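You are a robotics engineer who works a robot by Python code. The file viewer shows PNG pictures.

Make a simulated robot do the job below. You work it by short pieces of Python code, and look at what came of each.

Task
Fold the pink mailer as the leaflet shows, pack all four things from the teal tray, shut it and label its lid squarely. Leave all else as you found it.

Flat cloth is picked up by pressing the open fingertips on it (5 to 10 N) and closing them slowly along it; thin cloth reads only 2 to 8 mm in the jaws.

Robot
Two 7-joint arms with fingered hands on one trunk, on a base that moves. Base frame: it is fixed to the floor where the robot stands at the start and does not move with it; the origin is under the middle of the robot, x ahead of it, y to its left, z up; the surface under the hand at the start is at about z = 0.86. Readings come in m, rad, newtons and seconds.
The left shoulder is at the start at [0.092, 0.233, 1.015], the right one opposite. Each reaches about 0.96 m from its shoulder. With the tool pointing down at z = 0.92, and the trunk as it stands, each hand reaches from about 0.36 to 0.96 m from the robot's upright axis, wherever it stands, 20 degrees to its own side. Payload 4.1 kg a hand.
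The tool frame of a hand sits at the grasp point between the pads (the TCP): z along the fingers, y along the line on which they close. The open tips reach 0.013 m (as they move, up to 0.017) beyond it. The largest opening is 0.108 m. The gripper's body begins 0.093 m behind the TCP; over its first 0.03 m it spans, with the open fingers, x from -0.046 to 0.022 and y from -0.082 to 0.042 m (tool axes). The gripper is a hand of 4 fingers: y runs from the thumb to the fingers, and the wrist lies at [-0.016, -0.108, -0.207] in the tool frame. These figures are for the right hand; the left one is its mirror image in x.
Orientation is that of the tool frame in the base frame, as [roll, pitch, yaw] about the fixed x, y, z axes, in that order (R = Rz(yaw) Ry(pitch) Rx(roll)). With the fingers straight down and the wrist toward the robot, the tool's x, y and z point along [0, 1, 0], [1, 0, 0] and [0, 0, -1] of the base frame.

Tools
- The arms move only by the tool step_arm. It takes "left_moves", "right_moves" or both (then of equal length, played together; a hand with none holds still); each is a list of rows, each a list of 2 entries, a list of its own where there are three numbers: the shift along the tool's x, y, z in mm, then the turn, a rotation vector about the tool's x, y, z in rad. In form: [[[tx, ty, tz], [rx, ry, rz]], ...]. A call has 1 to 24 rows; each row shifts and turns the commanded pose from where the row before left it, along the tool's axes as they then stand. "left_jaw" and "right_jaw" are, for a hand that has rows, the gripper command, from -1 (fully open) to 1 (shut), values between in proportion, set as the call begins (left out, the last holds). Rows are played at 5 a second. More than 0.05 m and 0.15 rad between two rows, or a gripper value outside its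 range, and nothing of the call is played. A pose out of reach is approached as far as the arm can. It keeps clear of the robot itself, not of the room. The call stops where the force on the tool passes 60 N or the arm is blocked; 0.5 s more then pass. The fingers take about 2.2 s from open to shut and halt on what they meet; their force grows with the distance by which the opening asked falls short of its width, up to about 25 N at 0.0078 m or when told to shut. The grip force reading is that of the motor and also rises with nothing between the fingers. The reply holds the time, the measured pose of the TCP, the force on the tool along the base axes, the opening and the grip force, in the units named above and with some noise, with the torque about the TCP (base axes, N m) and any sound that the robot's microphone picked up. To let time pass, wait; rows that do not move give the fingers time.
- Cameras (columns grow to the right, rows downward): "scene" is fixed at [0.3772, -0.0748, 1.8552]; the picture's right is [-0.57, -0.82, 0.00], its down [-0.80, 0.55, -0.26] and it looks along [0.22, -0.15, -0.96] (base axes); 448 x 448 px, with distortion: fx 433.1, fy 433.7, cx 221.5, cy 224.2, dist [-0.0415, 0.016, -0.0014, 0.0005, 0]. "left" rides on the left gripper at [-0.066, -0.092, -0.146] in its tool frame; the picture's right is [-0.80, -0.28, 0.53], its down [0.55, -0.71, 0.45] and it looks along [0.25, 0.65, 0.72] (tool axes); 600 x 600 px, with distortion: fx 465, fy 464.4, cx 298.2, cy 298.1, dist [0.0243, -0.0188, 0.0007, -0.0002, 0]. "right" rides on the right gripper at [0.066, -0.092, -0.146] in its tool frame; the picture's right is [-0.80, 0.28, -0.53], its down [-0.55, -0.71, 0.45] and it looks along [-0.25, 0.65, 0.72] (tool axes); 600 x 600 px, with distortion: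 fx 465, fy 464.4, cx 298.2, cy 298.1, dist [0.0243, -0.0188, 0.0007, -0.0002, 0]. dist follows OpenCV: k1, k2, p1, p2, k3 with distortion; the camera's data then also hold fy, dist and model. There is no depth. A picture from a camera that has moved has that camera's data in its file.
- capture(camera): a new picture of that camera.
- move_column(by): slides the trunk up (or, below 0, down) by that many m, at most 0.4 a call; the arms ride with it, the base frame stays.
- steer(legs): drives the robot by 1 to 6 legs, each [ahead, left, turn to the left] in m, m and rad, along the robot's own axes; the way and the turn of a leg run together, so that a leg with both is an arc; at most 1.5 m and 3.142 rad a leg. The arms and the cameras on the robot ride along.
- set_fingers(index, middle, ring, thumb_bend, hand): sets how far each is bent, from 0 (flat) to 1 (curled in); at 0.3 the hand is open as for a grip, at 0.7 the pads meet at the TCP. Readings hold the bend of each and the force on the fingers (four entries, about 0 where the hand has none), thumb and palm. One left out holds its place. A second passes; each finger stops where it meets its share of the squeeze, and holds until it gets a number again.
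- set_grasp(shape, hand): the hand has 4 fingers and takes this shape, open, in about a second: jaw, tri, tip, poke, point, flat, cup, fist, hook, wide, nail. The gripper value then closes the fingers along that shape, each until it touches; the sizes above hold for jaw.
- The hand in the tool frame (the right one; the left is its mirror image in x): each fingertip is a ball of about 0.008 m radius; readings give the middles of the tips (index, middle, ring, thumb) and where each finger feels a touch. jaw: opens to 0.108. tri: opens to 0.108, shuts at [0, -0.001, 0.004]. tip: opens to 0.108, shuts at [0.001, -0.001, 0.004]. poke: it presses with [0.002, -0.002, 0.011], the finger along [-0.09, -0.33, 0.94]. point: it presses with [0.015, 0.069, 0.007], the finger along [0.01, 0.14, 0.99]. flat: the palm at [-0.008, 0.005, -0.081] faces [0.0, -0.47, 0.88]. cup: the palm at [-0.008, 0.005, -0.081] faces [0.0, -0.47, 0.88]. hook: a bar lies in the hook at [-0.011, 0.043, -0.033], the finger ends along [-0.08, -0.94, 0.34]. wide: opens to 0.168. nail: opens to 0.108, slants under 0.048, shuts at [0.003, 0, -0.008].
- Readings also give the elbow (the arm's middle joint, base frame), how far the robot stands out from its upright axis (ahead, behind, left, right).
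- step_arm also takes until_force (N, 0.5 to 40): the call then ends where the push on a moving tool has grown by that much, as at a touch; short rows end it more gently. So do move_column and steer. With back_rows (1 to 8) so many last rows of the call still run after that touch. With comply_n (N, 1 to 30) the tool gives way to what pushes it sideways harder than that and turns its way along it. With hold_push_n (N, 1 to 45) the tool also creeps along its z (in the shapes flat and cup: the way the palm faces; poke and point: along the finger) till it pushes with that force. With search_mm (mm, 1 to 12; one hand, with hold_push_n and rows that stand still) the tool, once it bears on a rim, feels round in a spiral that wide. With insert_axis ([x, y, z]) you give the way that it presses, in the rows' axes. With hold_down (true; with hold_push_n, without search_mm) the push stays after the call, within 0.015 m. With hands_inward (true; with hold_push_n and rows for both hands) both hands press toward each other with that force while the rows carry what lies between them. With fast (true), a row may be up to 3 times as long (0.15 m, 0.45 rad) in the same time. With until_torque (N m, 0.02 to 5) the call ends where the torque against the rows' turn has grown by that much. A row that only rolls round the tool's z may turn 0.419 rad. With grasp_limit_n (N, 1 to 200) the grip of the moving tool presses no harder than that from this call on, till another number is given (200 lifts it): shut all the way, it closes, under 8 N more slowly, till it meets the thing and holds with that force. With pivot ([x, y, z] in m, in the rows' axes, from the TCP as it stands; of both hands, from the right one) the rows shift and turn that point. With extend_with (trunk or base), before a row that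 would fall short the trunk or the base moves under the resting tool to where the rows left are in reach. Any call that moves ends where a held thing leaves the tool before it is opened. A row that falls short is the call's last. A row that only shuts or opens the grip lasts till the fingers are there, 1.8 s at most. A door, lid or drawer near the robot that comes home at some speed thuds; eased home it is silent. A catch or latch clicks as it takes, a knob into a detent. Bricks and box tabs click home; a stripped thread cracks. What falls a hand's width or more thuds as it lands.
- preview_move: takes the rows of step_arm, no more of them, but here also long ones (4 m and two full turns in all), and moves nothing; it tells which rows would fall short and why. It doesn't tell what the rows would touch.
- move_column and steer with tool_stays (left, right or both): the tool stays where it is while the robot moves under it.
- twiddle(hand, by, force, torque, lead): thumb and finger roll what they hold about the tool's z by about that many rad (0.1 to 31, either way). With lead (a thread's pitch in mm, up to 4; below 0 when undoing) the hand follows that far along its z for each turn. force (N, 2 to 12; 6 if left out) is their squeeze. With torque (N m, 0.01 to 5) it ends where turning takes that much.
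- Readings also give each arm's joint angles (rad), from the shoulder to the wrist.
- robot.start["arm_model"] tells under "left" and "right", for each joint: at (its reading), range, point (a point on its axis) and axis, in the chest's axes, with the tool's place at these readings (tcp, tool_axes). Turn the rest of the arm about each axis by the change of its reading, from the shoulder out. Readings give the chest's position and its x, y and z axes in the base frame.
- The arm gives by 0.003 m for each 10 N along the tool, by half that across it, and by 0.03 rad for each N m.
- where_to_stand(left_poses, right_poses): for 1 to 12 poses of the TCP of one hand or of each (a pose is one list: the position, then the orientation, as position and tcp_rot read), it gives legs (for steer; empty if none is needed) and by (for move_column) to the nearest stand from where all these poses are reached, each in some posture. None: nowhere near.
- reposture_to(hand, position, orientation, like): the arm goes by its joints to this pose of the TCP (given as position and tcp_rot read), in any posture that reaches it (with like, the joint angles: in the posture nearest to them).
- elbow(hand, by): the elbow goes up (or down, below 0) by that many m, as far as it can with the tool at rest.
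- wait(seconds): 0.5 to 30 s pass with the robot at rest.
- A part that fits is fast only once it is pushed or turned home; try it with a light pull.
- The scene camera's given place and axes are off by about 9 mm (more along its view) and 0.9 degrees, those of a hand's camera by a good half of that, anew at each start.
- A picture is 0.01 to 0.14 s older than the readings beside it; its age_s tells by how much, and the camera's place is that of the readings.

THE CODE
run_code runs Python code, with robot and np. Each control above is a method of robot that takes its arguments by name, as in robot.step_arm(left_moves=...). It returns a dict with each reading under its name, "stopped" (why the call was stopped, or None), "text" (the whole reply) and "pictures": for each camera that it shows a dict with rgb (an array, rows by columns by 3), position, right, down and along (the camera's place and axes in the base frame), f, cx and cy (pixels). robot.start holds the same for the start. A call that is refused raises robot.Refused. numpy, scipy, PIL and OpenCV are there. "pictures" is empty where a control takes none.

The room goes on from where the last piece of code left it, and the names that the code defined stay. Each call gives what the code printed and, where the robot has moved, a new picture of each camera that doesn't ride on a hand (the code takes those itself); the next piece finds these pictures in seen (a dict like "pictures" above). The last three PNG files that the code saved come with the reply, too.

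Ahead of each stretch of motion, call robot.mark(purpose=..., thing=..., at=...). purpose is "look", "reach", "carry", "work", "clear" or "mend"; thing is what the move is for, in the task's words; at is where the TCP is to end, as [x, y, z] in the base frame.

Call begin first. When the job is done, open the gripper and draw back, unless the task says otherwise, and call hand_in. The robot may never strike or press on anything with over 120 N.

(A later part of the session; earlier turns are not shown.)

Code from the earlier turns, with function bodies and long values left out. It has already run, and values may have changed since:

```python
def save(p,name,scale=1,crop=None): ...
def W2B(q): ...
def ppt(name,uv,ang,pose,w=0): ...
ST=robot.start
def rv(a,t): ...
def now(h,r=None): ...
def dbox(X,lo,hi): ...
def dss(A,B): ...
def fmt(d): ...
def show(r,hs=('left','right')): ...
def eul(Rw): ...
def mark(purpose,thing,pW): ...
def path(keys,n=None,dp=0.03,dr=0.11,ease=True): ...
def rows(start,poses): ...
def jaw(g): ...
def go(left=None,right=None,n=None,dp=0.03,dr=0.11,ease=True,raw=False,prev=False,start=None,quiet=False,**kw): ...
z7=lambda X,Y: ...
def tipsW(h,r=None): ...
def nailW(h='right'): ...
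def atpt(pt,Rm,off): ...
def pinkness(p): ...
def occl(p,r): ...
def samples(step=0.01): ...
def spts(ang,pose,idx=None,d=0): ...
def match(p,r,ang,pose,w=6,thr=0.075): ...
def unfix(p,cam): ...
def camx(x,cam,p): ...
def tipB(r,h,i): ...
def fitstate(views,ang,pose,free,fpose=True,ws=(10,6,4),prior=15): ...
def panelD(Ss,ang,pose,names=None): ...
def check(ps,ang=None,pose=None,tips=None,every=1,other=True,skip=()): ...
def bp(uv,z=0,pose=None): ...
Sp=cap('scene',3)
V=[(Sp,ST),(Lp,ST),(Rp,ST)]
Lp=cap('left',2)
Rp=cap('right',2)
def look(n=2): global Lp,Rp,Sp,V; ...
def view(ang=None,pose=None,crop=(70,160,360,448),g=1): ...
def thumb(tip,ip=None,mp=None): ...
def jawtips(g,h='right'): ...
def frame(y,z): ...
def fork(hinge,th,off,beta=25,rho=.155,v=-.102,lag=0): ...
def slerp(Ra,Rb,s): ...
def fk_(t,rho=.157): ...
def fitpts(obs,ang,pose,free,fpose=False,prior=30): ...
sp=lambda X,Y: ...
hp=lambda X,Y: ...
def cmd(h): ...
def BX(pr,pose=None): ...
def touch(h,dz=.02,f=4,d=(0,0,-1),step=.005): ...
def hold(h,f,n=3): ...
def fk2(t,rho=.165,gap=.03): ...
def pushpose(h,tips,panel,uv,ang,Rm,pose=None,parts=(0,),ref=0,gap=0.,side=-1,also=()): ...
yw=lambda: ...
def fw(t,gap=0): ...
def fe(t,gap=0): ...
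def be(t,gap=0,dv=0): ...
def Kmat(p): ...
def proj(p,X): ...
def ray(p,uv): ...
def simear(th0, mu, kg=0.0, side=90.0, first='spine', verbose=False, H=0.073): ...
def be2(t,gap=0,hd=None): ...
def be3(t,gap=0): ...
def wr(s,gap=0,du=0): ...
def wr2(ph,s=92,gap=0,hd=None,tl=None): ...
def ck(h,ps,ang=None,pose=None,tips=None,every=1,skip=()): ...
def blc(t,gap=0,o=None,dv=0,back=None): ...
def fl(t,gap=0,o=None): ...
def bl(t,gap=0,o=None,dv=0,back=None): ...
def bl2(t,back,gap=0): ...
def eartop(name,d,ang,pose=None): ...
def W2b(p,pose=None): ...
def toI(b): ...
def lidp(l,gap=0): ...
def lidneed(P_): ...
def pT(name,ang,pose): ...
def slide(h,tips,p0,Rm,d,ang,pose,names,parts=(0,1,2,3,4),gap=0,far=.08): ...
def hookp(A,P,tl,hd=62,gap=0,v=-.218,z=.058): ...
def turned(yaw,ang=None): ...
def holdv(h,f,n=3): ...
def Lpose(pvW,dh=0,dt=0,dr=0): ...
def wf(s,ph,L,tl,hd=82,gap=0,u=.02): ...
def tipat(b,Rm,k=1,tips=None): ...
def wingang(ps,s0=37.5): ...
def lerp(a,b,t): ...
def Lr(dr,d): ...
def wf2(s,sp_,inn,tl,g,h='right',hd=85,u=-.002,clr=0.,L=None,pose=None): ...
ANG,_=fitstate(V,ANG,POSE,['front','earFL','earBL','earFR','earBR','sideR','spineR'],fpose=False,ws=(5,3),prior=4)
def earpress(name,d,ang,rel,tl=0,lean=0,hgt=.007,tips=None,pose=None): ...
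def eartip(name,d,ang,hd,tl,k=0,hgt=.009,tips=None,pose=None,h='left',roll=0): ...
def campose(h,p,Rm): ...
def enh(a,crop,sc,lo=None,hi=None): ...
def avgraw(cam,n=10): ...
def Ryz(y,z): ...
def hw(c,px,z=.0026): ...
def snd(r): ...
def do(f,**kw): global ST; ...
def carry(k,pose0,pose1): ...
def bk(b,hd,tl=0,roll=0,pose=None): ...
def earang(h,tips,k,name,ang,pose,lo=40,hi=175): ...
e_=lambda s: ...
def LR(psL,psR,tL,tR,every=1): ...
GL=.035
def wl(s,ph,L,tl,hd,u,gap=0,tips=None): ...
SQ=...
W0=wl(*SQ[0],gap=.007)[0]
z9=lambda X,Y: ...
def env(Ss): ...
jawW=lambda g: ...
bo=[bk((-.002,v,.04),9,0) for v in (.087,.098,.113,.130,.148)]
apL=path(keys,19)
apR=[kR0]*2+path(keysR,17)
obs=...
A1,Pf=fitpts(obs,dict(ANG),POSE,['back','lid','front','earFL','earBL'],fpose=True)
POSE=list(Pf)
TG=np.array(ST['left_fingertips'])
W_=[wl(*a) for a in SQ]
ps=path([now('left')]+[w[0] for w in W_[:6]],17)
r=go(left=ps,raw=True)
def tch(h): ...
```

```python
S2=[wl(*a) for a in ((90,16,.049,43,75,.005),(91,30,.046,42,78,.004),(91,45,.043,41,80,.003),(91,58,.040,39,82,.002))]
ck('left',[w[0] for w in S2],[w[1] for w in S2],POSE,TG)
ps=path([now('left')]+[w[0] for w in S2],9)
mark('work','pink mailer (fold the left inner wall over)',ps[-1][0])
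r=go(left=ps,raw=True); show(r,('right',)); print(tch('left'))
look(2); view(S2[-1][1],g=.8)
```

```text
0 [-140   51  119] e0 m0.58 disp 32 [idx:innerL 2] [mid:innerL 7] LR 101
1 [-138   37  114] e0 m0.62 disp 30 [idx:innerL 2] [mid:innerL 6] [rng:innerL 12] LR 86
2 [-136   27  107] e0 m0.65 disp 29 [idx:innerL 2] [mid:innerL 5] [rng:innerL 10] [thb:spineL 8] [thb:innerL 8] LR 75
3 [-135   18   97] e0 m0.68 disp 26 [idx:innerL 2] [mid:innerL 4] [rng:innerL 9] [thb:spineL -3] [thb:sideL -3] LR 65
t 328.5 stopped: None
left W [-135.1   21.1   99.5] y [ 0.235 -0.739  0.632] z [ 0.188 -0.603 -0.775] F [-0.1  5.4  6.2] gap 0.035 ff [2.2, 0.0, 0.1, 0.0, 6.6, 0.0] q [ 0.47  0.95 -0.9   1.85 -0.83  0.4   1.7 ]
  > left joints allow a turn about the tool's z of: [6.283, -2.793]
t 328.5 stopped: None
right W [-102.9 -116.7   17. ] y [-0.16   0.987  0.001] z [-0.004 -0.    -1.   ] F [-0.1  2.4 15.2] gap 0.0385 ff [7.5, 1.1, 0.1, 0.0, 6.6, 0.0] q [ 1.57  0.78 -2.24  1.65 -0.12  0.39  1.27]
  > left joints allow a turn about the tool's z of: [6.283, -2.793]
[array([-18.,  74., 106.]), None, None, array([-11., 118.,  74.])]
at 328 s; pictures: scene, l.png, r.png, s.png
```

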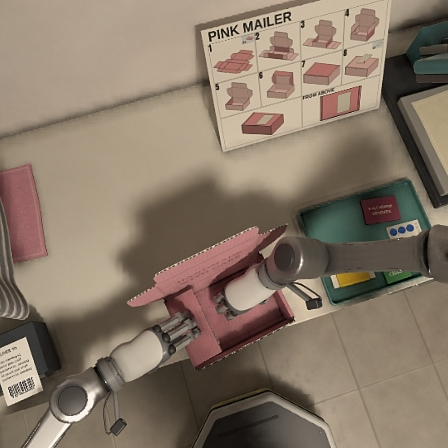

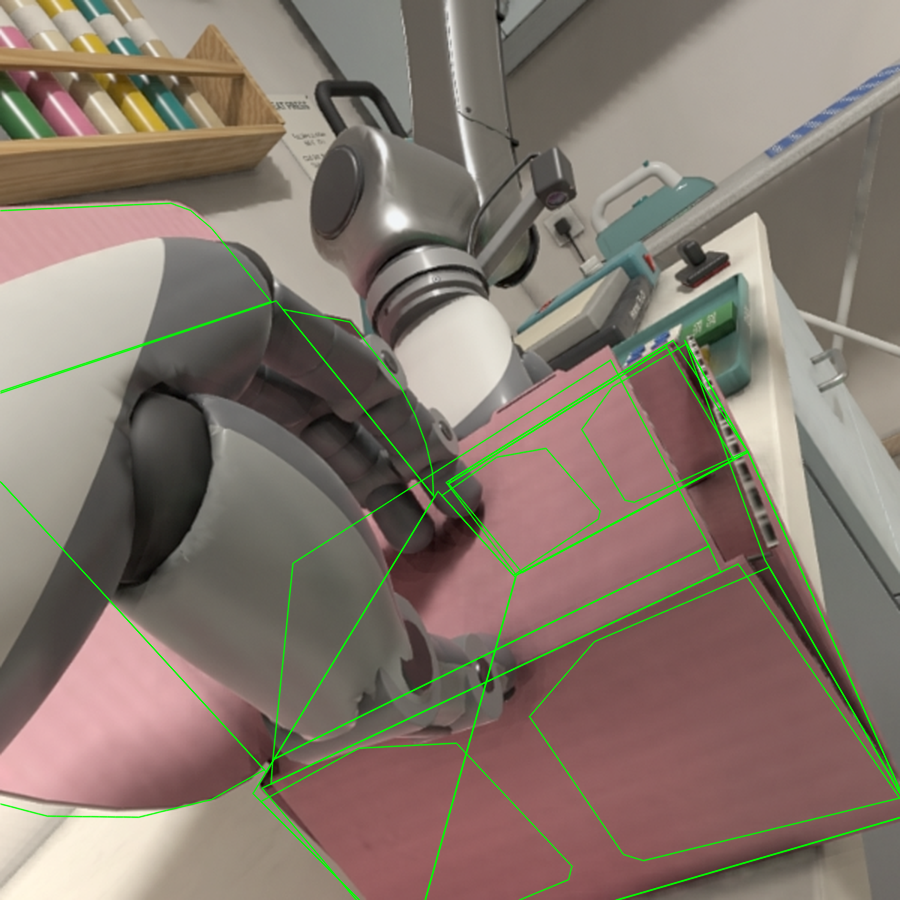

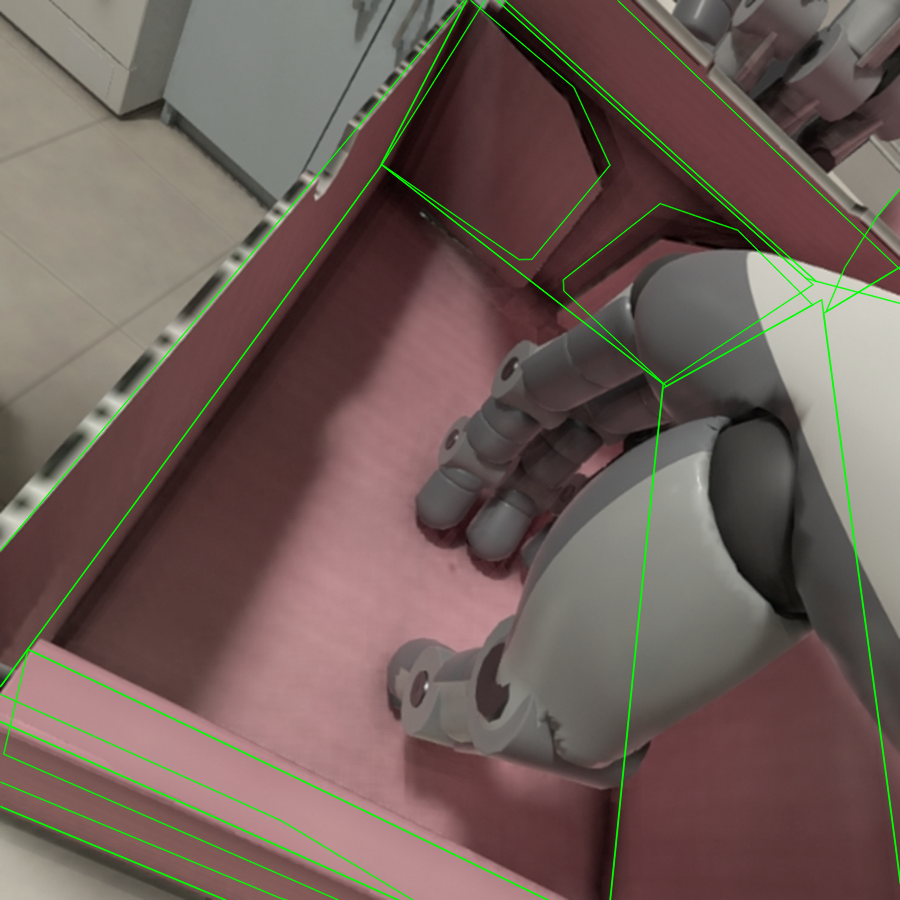

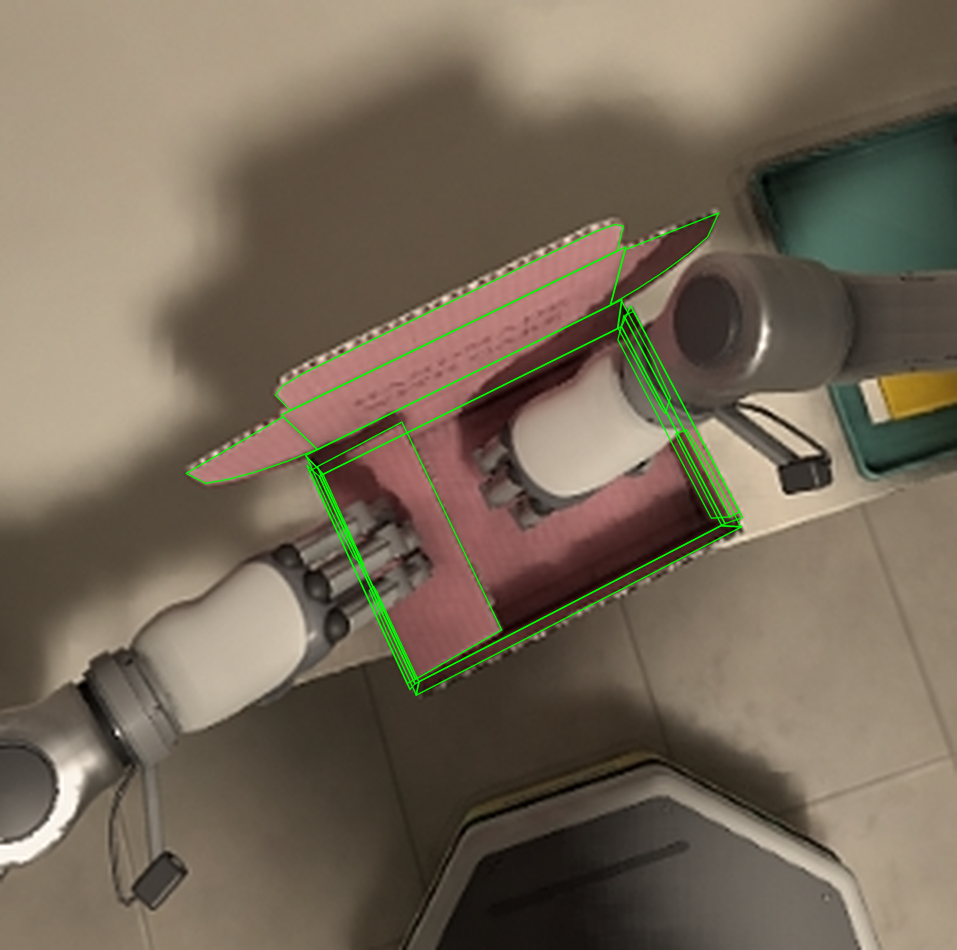

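```python
obs=[(Lp,'innerL',(-.0686,.2675),hp(609,347)),(Lp,'sideL',(-.076,.19),hp(740,557)),(Lp,'front',(-.1465,.114),hp(773,549)),(Sp,'innerL',(-.0686,.2675),sp(500,630)),(Sp,'innerL',(.0686,.2675),sp(402,422)),(Sp,'front',(-.1465,.114),sp(417,697)),
(Rp,'earFL',(-.1297,.183),hp(598,190)),(Rp,'earFL',(-.0815,.183),hp(522,288)),(Rp,'earBL',(.1297,.183),hp(665,240)),(Rp,'earBL',(.0815,.183),hp(558,320)),(Sp,'dustL',(.2629,.169),sp(186,470)),(Sp,'dustR',(.2629,-.169),sp(718,216))]
A1,Pf=fitpts(obs,dict(S2[-1][1],spineL=35,innerL=20),POSE,['back','lid','front','earFL','earBL','sideL','spineL','innerL'],fpose=True)
print((np.array([W2b(t) for t in tipsW('left')])*1e3).round(), W2b(cmd('left')[0])*1e3)
for a in ((89,55,12,32,.04),(88,68,10,27,.038),(88,75,10,23,.035),(88,85,17,19,.035),(88,88,30,14,.035),(88,90,45,7,.035),(88.5,90,60,1,.035)):
    k,A,L,c=wf2(*a,h='left',hd=84); print(a,(W2b(k[0])*1e3).round(1),'L',round(L*1e3,1),'c',round(c*1e3,1))
aL=avgraw('left',8); save(enh(aL,(380,200,600,480),3.4),'l.png'); aR=avgraw('right',8); save(enh(aR,(240,0,600,240),2.6),'r.png')
```

```text
res [-0.7  0.4 -0.3  0.1 -0.5  1.5  0.5  0.4 -0.1  0.   0.  -0.1 -0.8 -1.7 -1.4 -1.8 -0.4  0.6  0.4 -0.7  0.2  0.4  0.8 -1.5] pose [-110.7  -81. ] 8.97 {'back': np.float64(84.2), 'lid': np.float64(3.8), 'front': np.float64(85.3), 'earFL': np.float64(106.2), 'earBL': np.float64(108.9), 'sideL': np.float64(92.6), 'spineL': np.float64(34.8), 'innerL': np.float64(20.2)}
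[[-14.  80. 112.]
 [  5.  84. 112.]
 [ 20.  88. 116.]
 [ -9. 121.  81.]] [ -8.7968 102.3502  97.3801]
(89, 55, 12, 32, 0.04) [-14.6 106.6  92.8] L 38.2 c 0.1
(88, 68, 10, 27, 0.038) [-14.6 107.2  87. ] L 34.0 c 0.0
(88, 75, 10, 23, 0.035) [-14.6 107.7  84.4] L 30.5 c 0.1
(88, 85, 17, 19, 0.035) [-14.6 106.5  76.1] L 29.0 c 0.0
(88, 88, 30, 14, 0.035) [-14.6 105.5  68.9] L 30.2 c 0.1
(88, 90, 45, 7, 0.035) [-14.6 104.4  59.2] L 35.5 c 0.1
(88.5, 90, 60, 1, 0.035) [-14.6 103.   43.6] L 47.3 c 0.0
at 328 s; pictures: l.png, r.png
```

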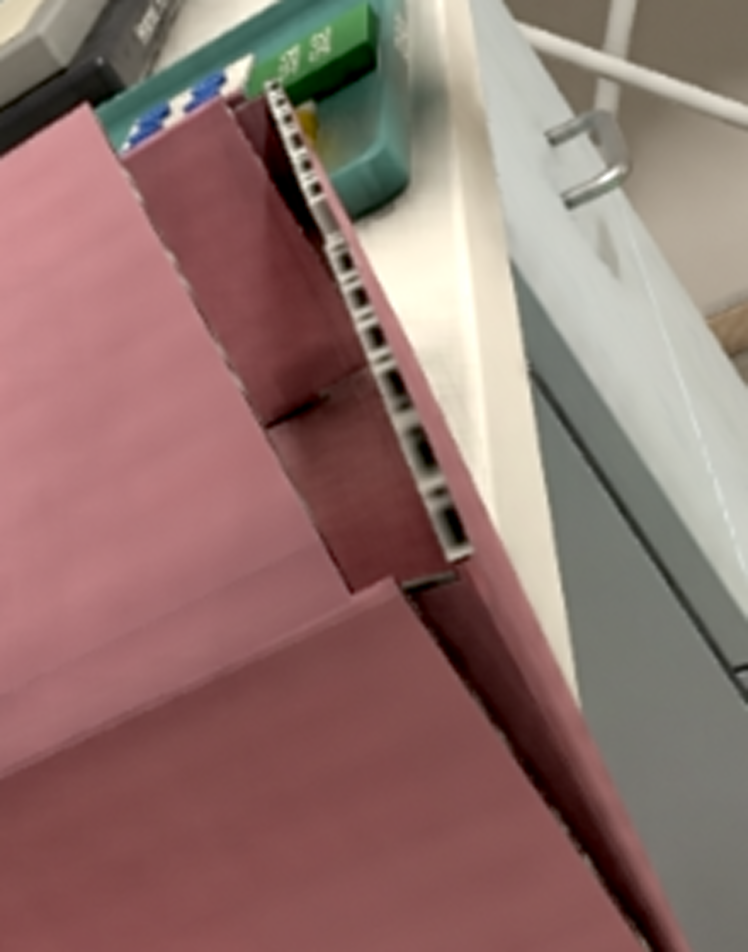

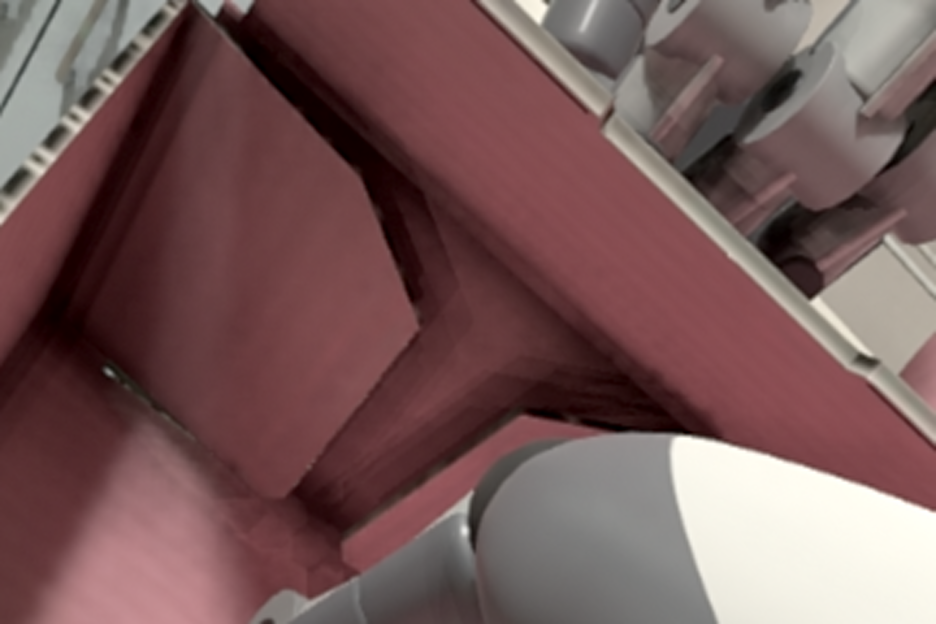

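```python
POSE=[-.1103,-.0807,np.radians(9.08)]; yb=9.08; ANG.update(back=84.4,lid=3.6,front=85.5)
K_=[wf2(*a,.035,h='left',hd=84,u=.003) for a in ((88,46,14,34),(87,60,12,28),(87,74,10,23))]
print([(round(k[2]*1e3,1),(W2b(k[0][0])*1e3).round(1)) for k in K_])
c0=cmd('left'); ps=path([c0]+[k[0] for k in K_],8); ck('left',[k[0] for k in K_],[k[1] for k in K_],POSE,TG)
r=go(left=ps,raw=True,start={'left':c0}); show(r,('right',)); print(tch('left'))
look(2); view(K_[-1][1],g=.8)
```

```text
[(37.6, array([ -9.4, 110.8,  98.3])), (33.8, array([ -9.5, 110.4,  92.2])), (31.1, array([ -9.6, 108.9,  85.6]))]
0 [-137   27   98] e0 m0.67 disp 37 [idx:innerL 2] [mid:innerL 4] [rng:innerL 8] [thb:sideL 5] [thb:spineL 5] LR 71
1 [-137   27   92] e0 m0.66  [idx:innerL 1] [mid:innerL 3] [rng:innerL 7] [thb:sideL 3] [thb:spineL 3] LR 66
2 [-137   25   86] e0 m0.66  [idx:innerL 1] [mid:innerL 2] [rng:innerL 6] [thb:sideL 3] [thb:spineL 3] LR 60
t 330.6 stopped: None
left W [-135.8   24.1   85.1] y [ 0.243 -0.888  0.391] z [ 0.104 -0.377 -0.92 ] F [ 1.4 -0.4  4.1] gap 0.0343 ff [0.3, 2.7, 0.0, 0.0, 0.0, 0.0] q [ 0.83  1.07 -1.24  1.86 -1.07  0.36  2.12]
  > left joints allow a turn about the tool's z of: [6.283, -0.175]
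t 330.6 stopped: None
right W [-102.9 -116.9   17. ] y [-0.16   0.987  0.003] z [-0.004  0.002 -1.   ] F [-1.8  1.2 15.3] gap 0.0384 ff [7.1, 1.4, 0.0, 0.0, 6.3, 0.0] q [ 1.57  0.78 -2.24  1.65 -0.12  0.39  1.27]
  > left joints allow a turn about the tool's z of: [6.283, -0.175]
[array([-19.,  79.,  83.]), array([ 2., 81., 83.]), None, None]
at 331 s; pictures: scene, l.png, r.png, s.png
```

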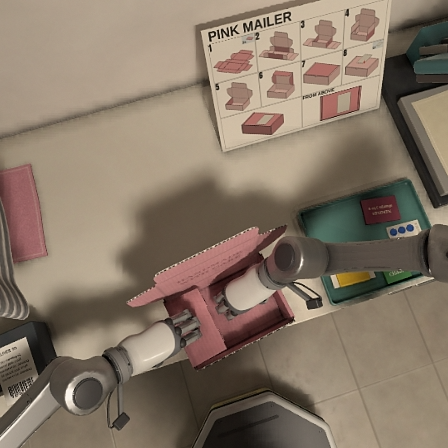

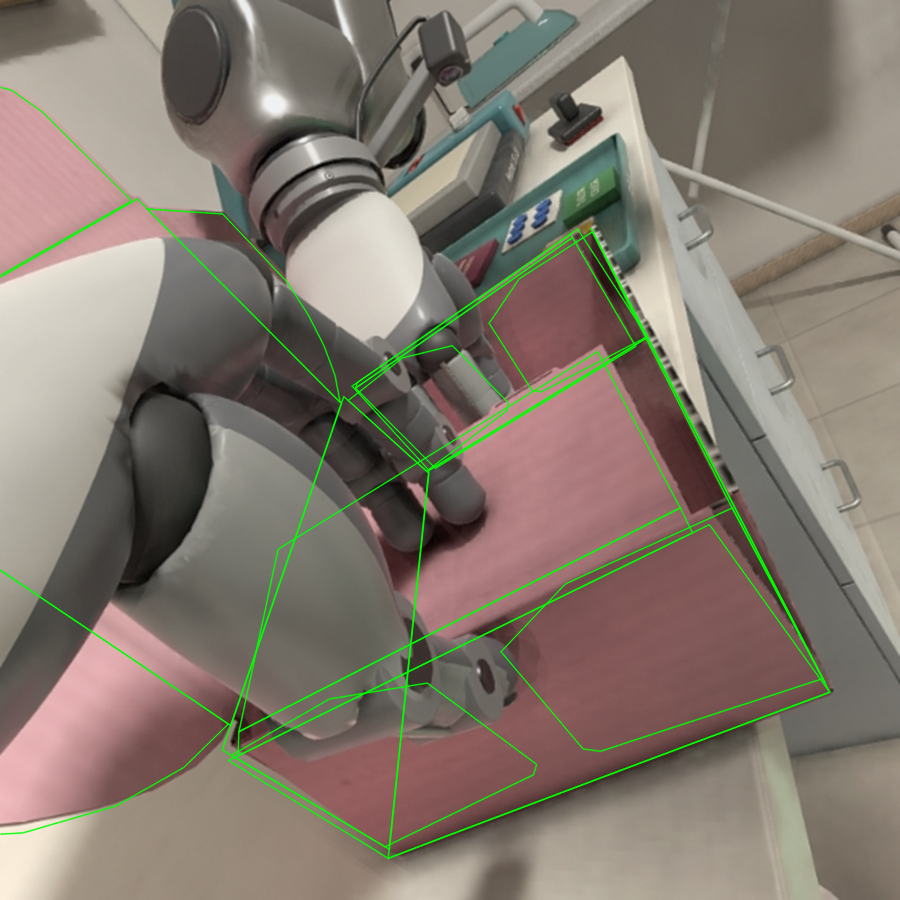

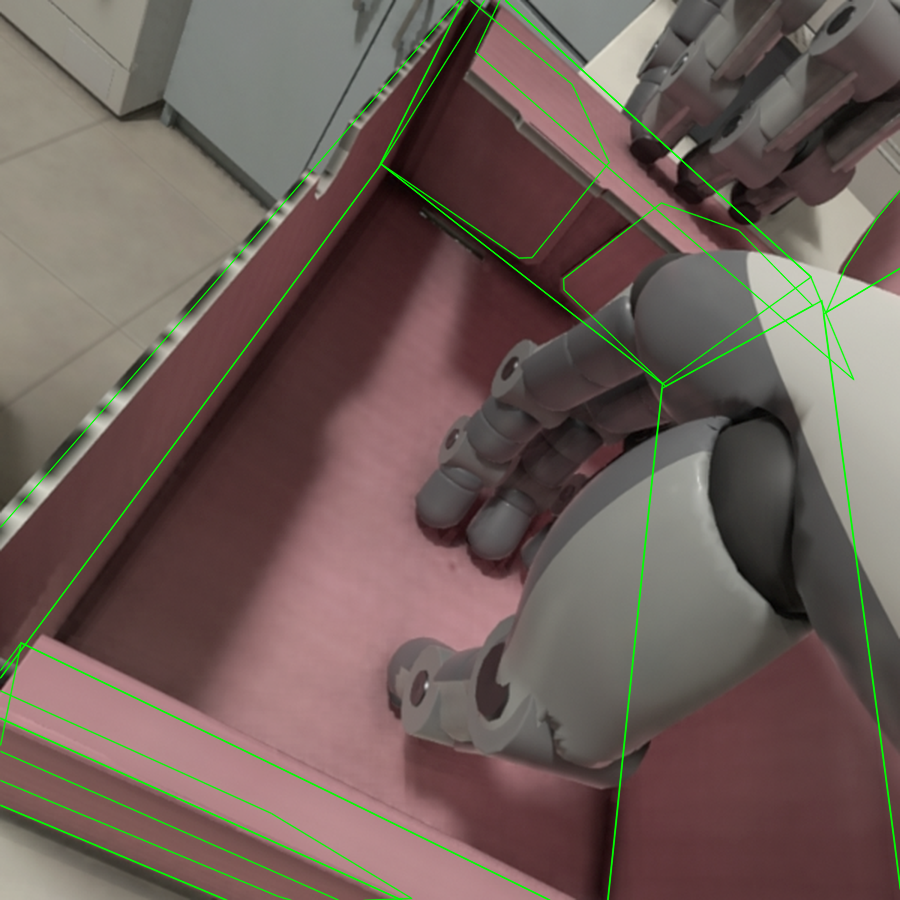

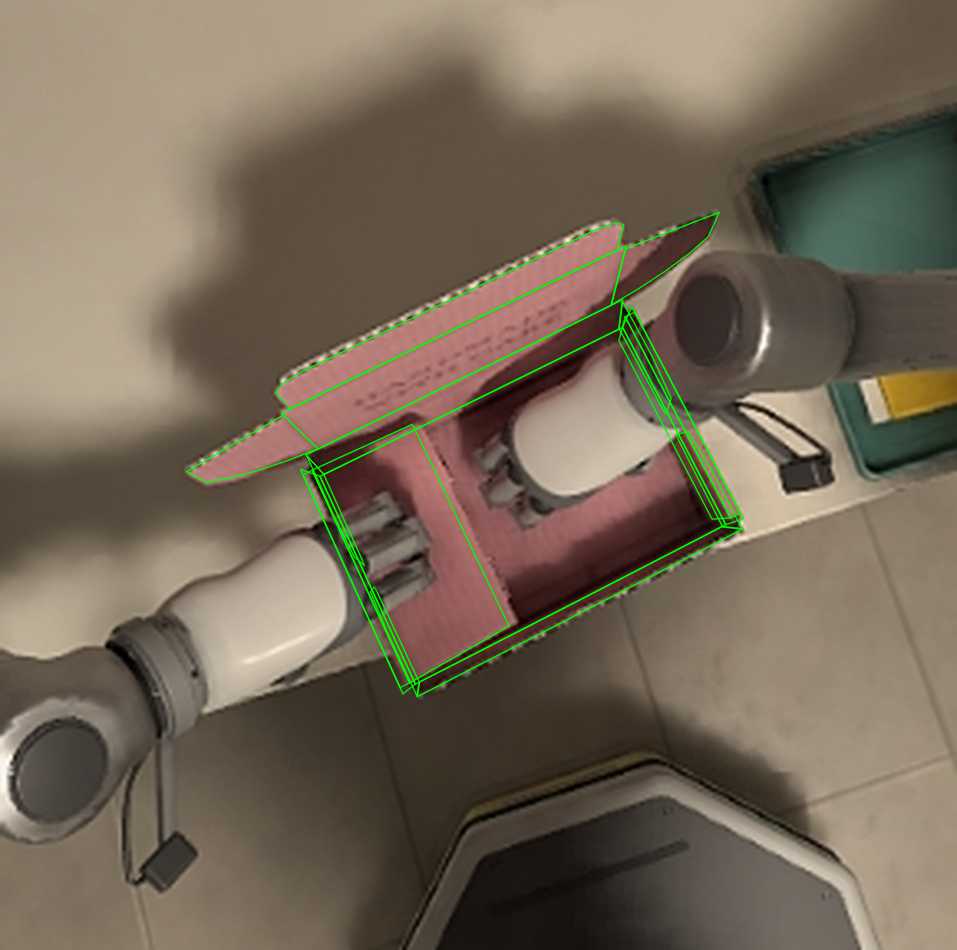

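```python
aR=avgraw('right',12); save(enh(aR,(250,20,450,230),4.5,hi=120),'r.png')
for e in (82,90,95,100): print(e,((proj(Rp,W2B([ppt('earFL',(-.0815,.183),dict(ANG,earFL=e),POSE),ppt('earBL',(.0815,.183),dict(ANG,earBL=e),POSE)]))-[250,20])*4.5).round())
obs=[(Lp,'innerL',(-.0686,.2675),hp(601,345)),(Lp,'sideL',(-.076,.19),hp(708,513)),(Lp,'front',(-.1465,.114),hp(733,490)),(Sp,'innerL',(-.0686,.2675),sp(514,624)),(Sp,'innerL',(.0686,.2675),sp(418,422)),(Sp,'front',(-.1465,.114),sp(417,697)),(Rp,'innerL',(-.0686,.2675),hp(466,76)),(Lp,'base',(-.076,.117),hp(830,690))]
A1,Pf=fitpts(obs,dict(K_[-1][1]),POSE,['front','sideL','spineL','innerL'],fpose=True)
```

```text
82 [[479. 640.]
 [578. 709.]]
90 [[469. 681.]
 [563. 744.]]
95 [[459. 704.]
 [557. 771.]]
100 [[445. 726.]
 [554. 800.]]
res [-0.1  1.6 -0.4 -0.1 -0.   1.5  0.3 -0.6 -0.2  0.   0.7  0.3 -0.7 -1.7 -0.  -0.3] pose [-110.2  -81.1] 9.33 {'front': np.float64(84.8), 'sideL': np.float64(89.3), 'spineL': np.float64(75.4), 'innerL': np.float64(8.5)}
at 331 s; pictures: r.png
```

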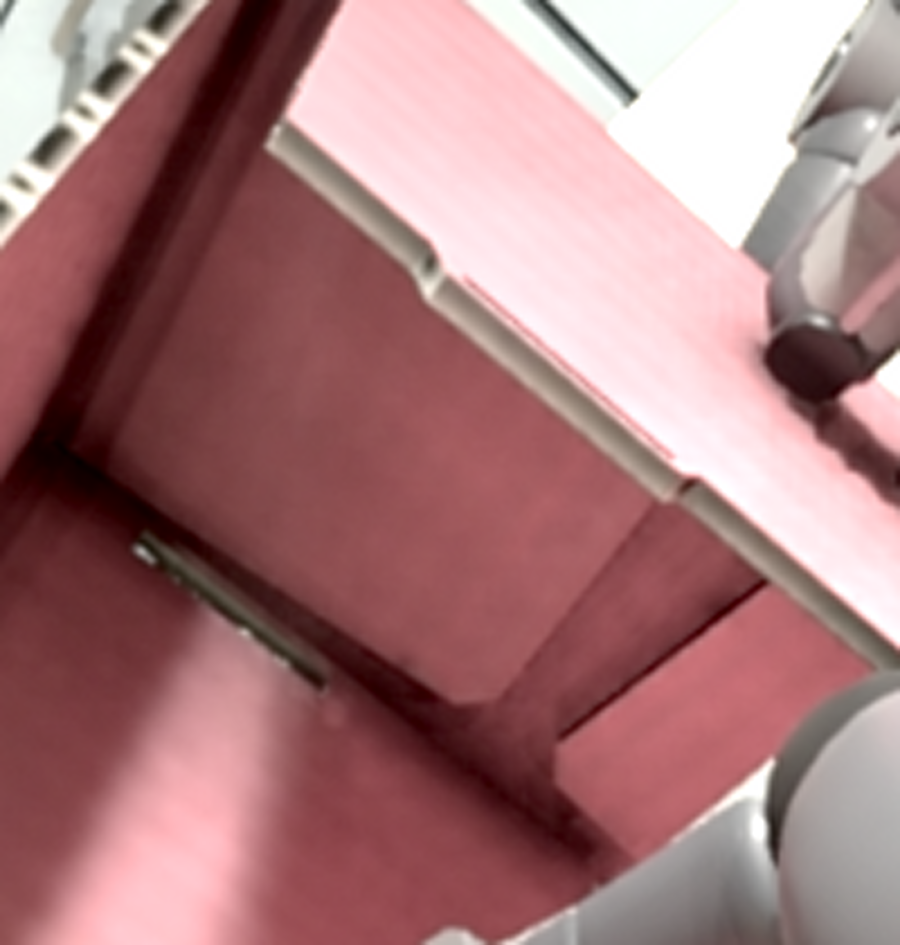

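```python
K_=[wf2(*a[:4],.035,h='left',hd=a[4],u=.003) for a in ((88.5,85,17,19,84),(88.5,88,30,14,85),(88.5,90,45,7,86),(89,90,60,1,88))]
print([(round(k[2]*1e3,1),(W2b(k[0][0])*1e3).round(1)) for k in K_], W2b(now('left')[0])*1e3)
ck('left',[k[0] for k in K_],[k[1] for k in K_],POSE,TG)
eL=bk((-.009,.1135,.040),-90,0)
ps=path([cmd('left')]+[k[0] for k in K_]+[eL],14); go(left=ps,raw=True,prev=True);
```

```text
[(28.9, array([ -9.6, 106. ,  75.8])), (30.3, array([ -9.2, 105. ,  68.5])), (36.1, array([ -8.8, 103.9,  58.4])), (48.9, array([ -7.9, 102.7,  41.9]))] [ -8.6509 107.4979  85.1   ]
0 [-137   22   76] e0 m0.67  [idx:innerL 2] [mid:innerL 2] [rng:innerL 6] [thb:sideL 3] [thb:spineL 7] LR 51
1 [-136   22   69] e0 m0.66 cloth 34 [idx:innerL 2] [mid:innerL 2] [rng:innerL 5] [thb:sideL 3] [thb:earFL 8] LR 43
2 [-135   20   58] e0 m0.50 cloth 31 [idx:innerL 2] [mid:innerL 2] [rng:innerL 4] [thb:sideL 3] [thb:earFL 8] LR 33
3 [-134   19   42] e0 m0.44 cloth 29 table 30 [idx:innerL 2] [mid:innerL 1] [rng:innerL 4] [thb:sideL 3] [thb:spineL 5] LR 24
14 rows every row is in reach
left fingertips at the last pose, as now bent (base frame): [[0.421, -0.034, 0.895], [0.439, -0.04, 0.895], [0.456, -0.042, 0.899], [0.439, 0.013, 0.896]]
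at 331 s; pictures: scene
```

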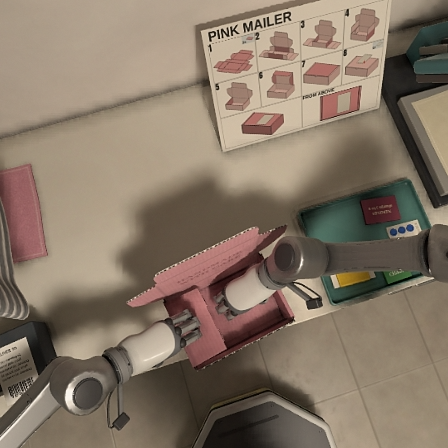

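```python
c0=cmd('left'); ps=path([c0]+[k[0] for k in K_],12)
mark('work','pink mailer (fold the left inner wall down)',ps[-1][0])
r=go(left=ps,raw=True,start={'left':c0},until_force=12); show(r,('right',)); print(tch('left'))
look(2); view(K_[-1][1],g=.8)
```

```text
t 333.5 stopped: None
left W [-135.5   19.3   43.5] y [ 0.191 -0.981  0.018] z [-0.001 -0.018 -1.   ] F [ 0.6 -1.1  2.5] gap 0.0347 ff [0.6, 1.7, 0.0, 0.0, 0.0, 0.0] q [ 1.24  0.96 -1.6   1.76 -1.37  0.51  2.59]
  > left joints allow a turn about the tool's z of: [6.283, 0.0]
t 333.5 stopped: None
right W [-102.8 -117.2   17.1] y [-0.16   0.987  0.003] z [-0.002  0.002 -1.   ] F [-1.2  3.  15.3] gap 0.0381 ff [7.2, 1.3, 0.0, 0.1, 6.3, 0.0] q [ 1.57  0.78 -2.24  1.65 -0.12  0.39  1.27]
  > left joints allow a turn about the tool's z of: [6.283, 0.0]
[array([-17.,  82.,  36.]), array([ 2., 82., 35.]), None, None]
at 333 s; pictures: scene, l.png, r.png, s.png
```

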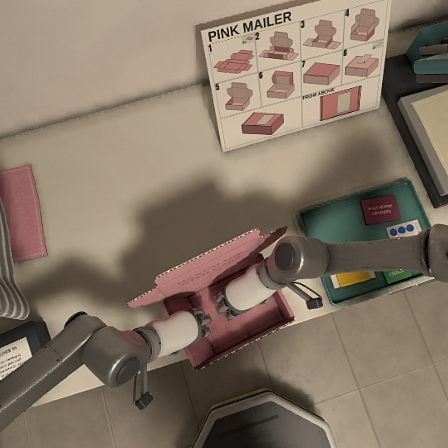

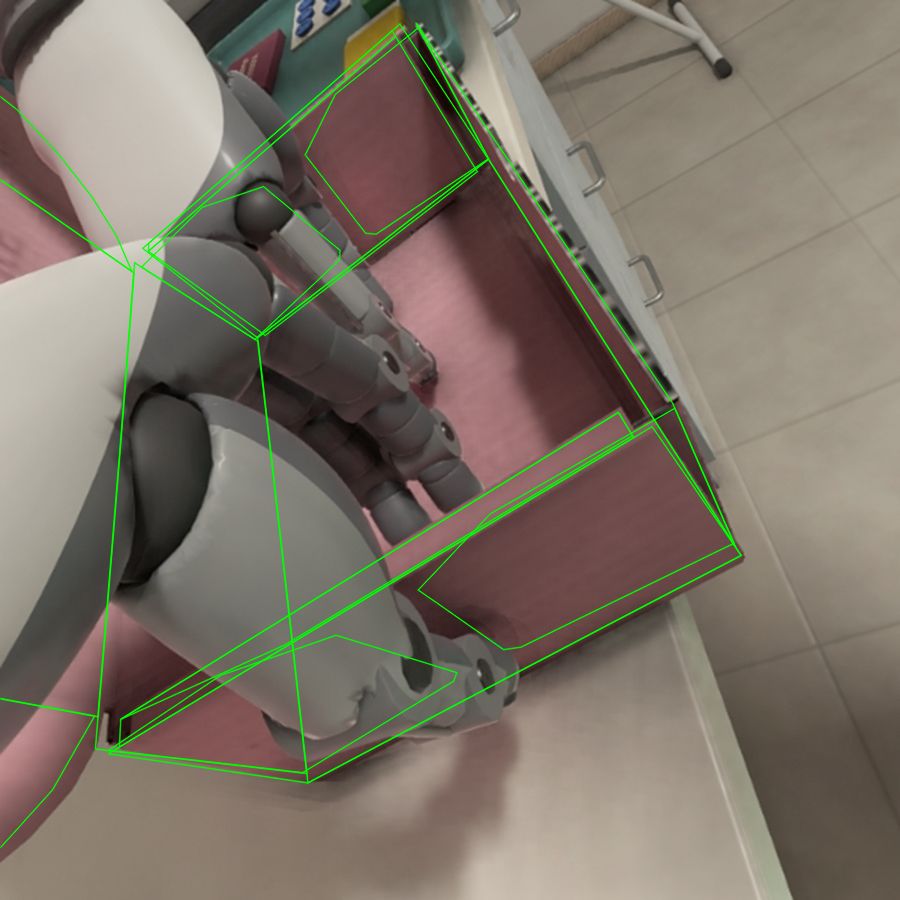

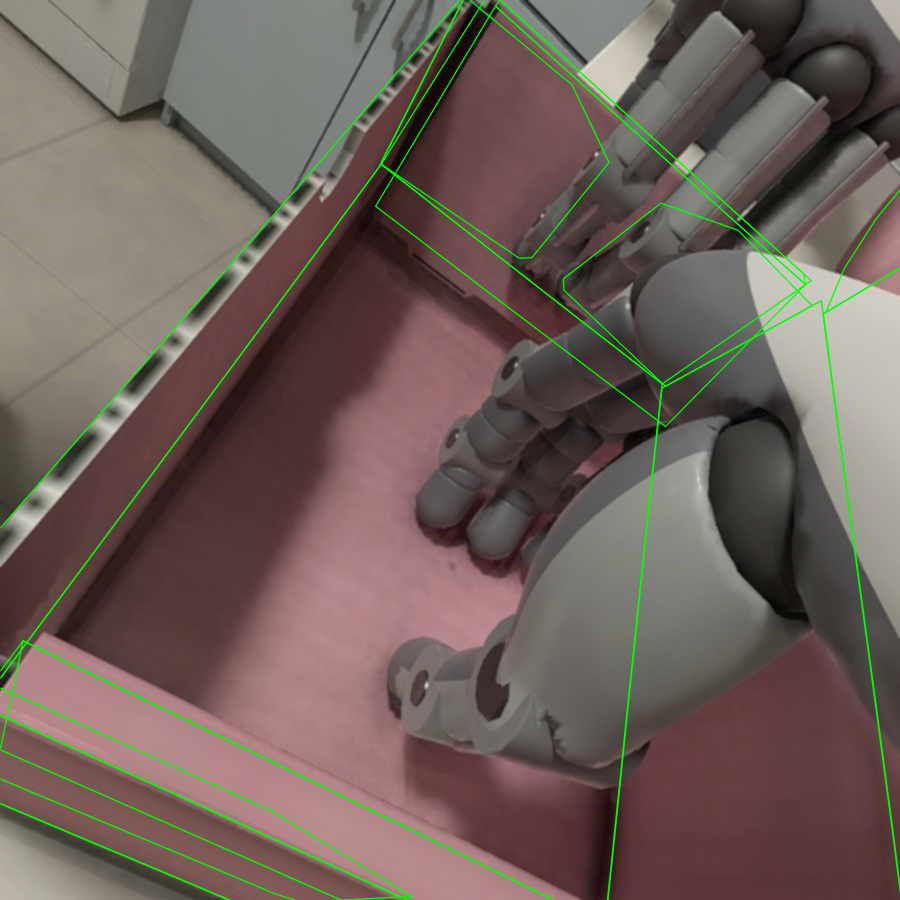

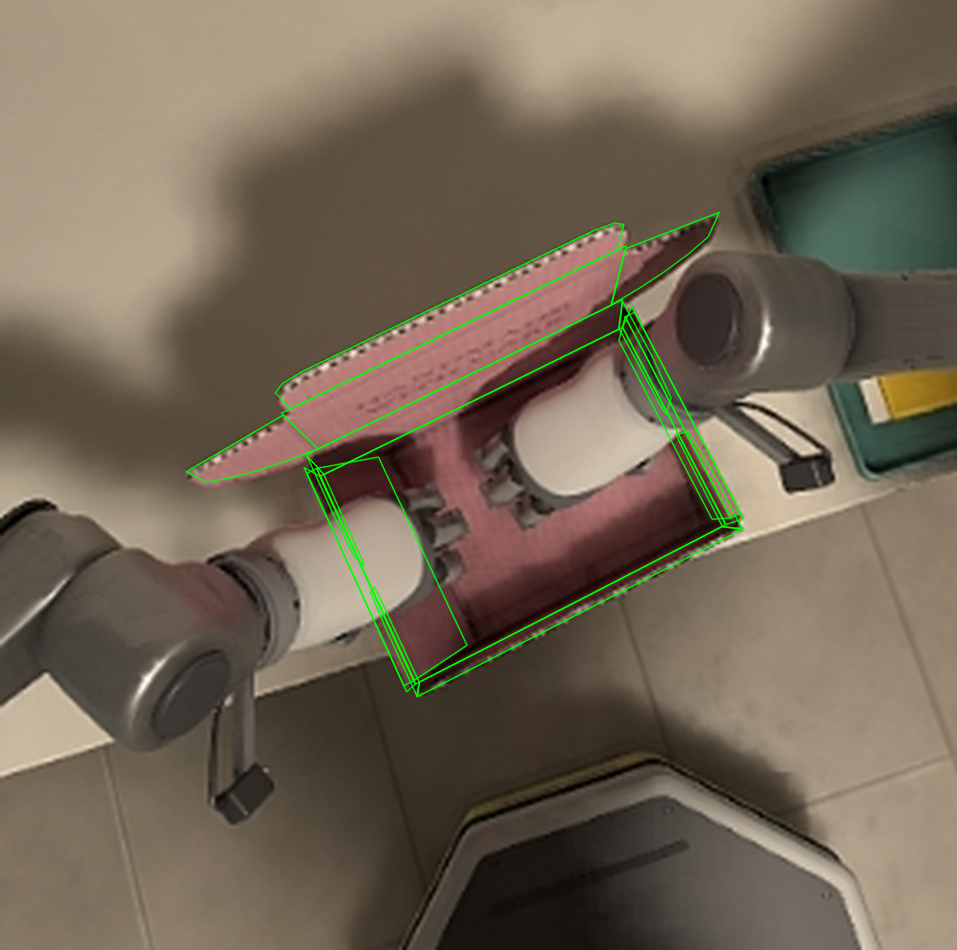

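```python
eL=bk((-.008,.1135,.039),-89,0)
ps=path([now('left'),eL],3,ease=False)+[eL]*4
mark('work','pink mailer (press the left inner wall against the ears)',eL[0])
r=go(left=ps,raw=True,left_jaw=1,grasp_limit_n=15); show(r,('right',)); print(tch('left'),(np.array([W2b(t) for t in tipsW('left')])*1e3).round(1))
print(r['text'][-500:])
ANG.update(sideL=90,spineL=90,innerL=90,earFL=90,earBL=90)
look(2); view(g=.8)
```

```text
t 335.4 stopped: None
left W [-136.2   29.9   37.1] y [ 0.172 -0.985 -0.002] z [-0.     0.002 -1.   ] F [ 0.3 -1.4  1.2] gap 0.0241 ff [7.0, 3.0, 1.3, 0.0, 9.7, 0.0] q [ 1.22  0.97 -1.6   1.75 -1.36  0.53  2.54]
  > left joints allow a turn about the tool's z of: [6.283, 0.0]
t 335.4 stopped: None
right W [-102.7 -117.3   17.1] y [-0.16   0.987  0.003] z [-0.002  0.002 -1.   ] F [-1.   4.3 14.3] gap 0.0381 ff [7.1, 1.4, 0.0, 0.0, 6.5, 0.1] q [ 1.57  0.78 -2.24  1.65 -0.12  0.39  1.27]
  > left joints allow a turn about the tool's z of: [6.283, 0.0]
[array([-17.,  99.,  32.]), array([ 1., 99., 32.]), array([ 19., 100.,  36.]), array([ -9., 119.,  36.])] [[-17.   94.3  33.5]
 [  1.2  93.6  34.4]
 [ 19.   93.5  37.2]
 [ -9.6 125.1  36.6]]
0121], [-0.0137, 0.0245, 0.0127], -, [0.0029, -0.0248, 0.0125]]
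right_joint angles: [1.571, 0.777, -2.236, 1.653, -0.12, 0.389, 1.271]
right_elbow: [0.232, -0.436, 1.3126]
left joints allow a turn about the tool's z of: [6.283, 0.0]
trunk travel left (down, up): [-0.769, 0.171]
robot x, y, heading: [-0.0845, 0.0609, -0.291]
stands out: [0.628, 0.289, 0.551, 0.467]
chest position: [-0.0774, 0.0588, 1.2619]
chest axes: [[0.9577, -0.2877, -0.0031], [0.2877, 0.9577, -0.0005], [0.0031, -0.0004, 1.0]]
at 335 s; pictures: scene, l.png, r.png, s.png
```

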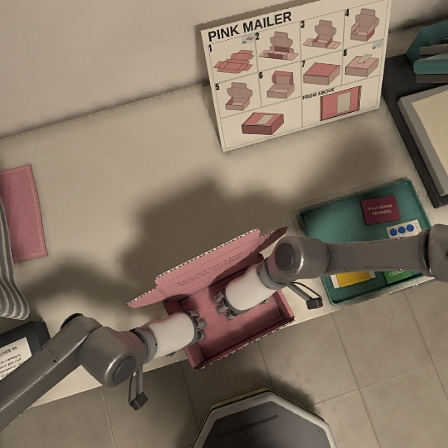

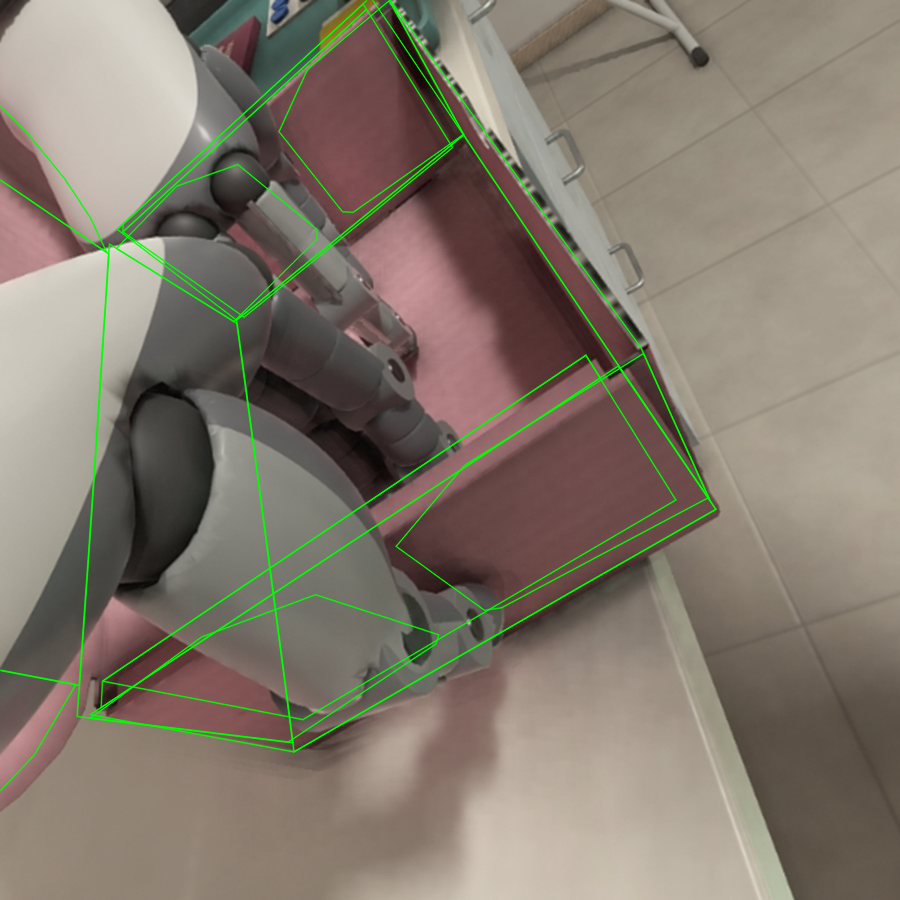

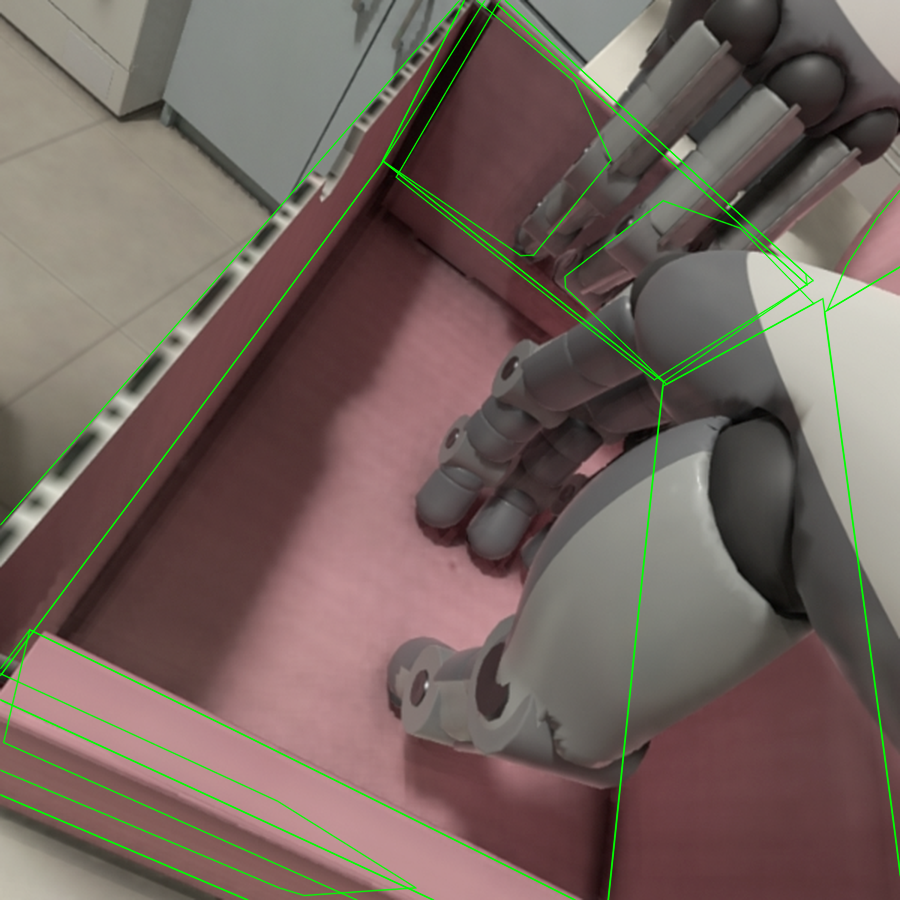

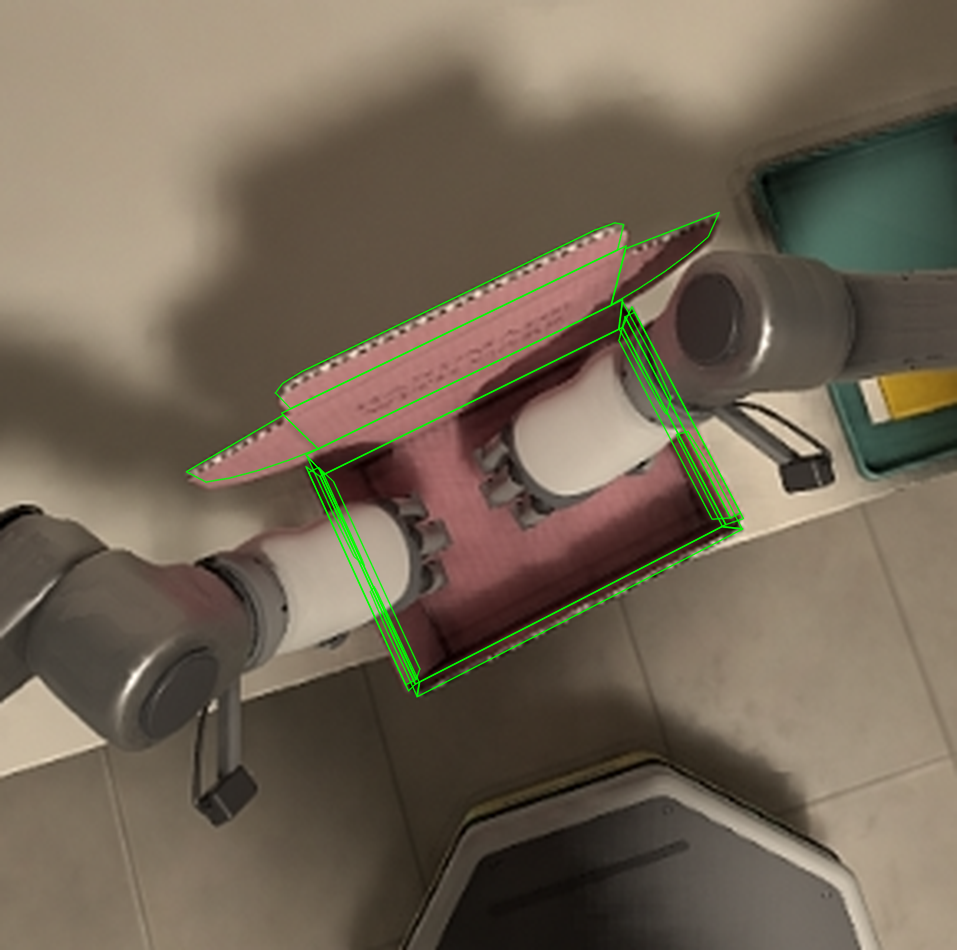

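```python
aR=avgraw('right',16); save(enh(aR,(240,110,390,240),6.5,hi=130),'r.png')
for inn in (70,75,80,90): print(inn,((proj(Rp,W2B([ppt('innerL',q,dict(ANG,innerL=inn),POSE,-.001) for q in ((-.0686,.2675),(-.052,.2675),(-.026,.2675))]))-[240,110])*6.5).round().tolist())
aL=avgraw('left',16); save(enh(aL,(220,70,340,180),8,hi=130),'l.png')
```

```text
70 [[84.0, 150.0], [248.0, 277.0], [493.0, 466.0]]
75 [[96.0, 133.0], [257.0, 257.0], [497.0, 443.0]]
80 [[111.0, 111.0], [269.0, 233.0], [505.0, 416.0]]
90 [[150.0, 55.0], [302.0, 174.0], [529.0, 353.0]]
at 335 s; pictures: r.png, l.png
```

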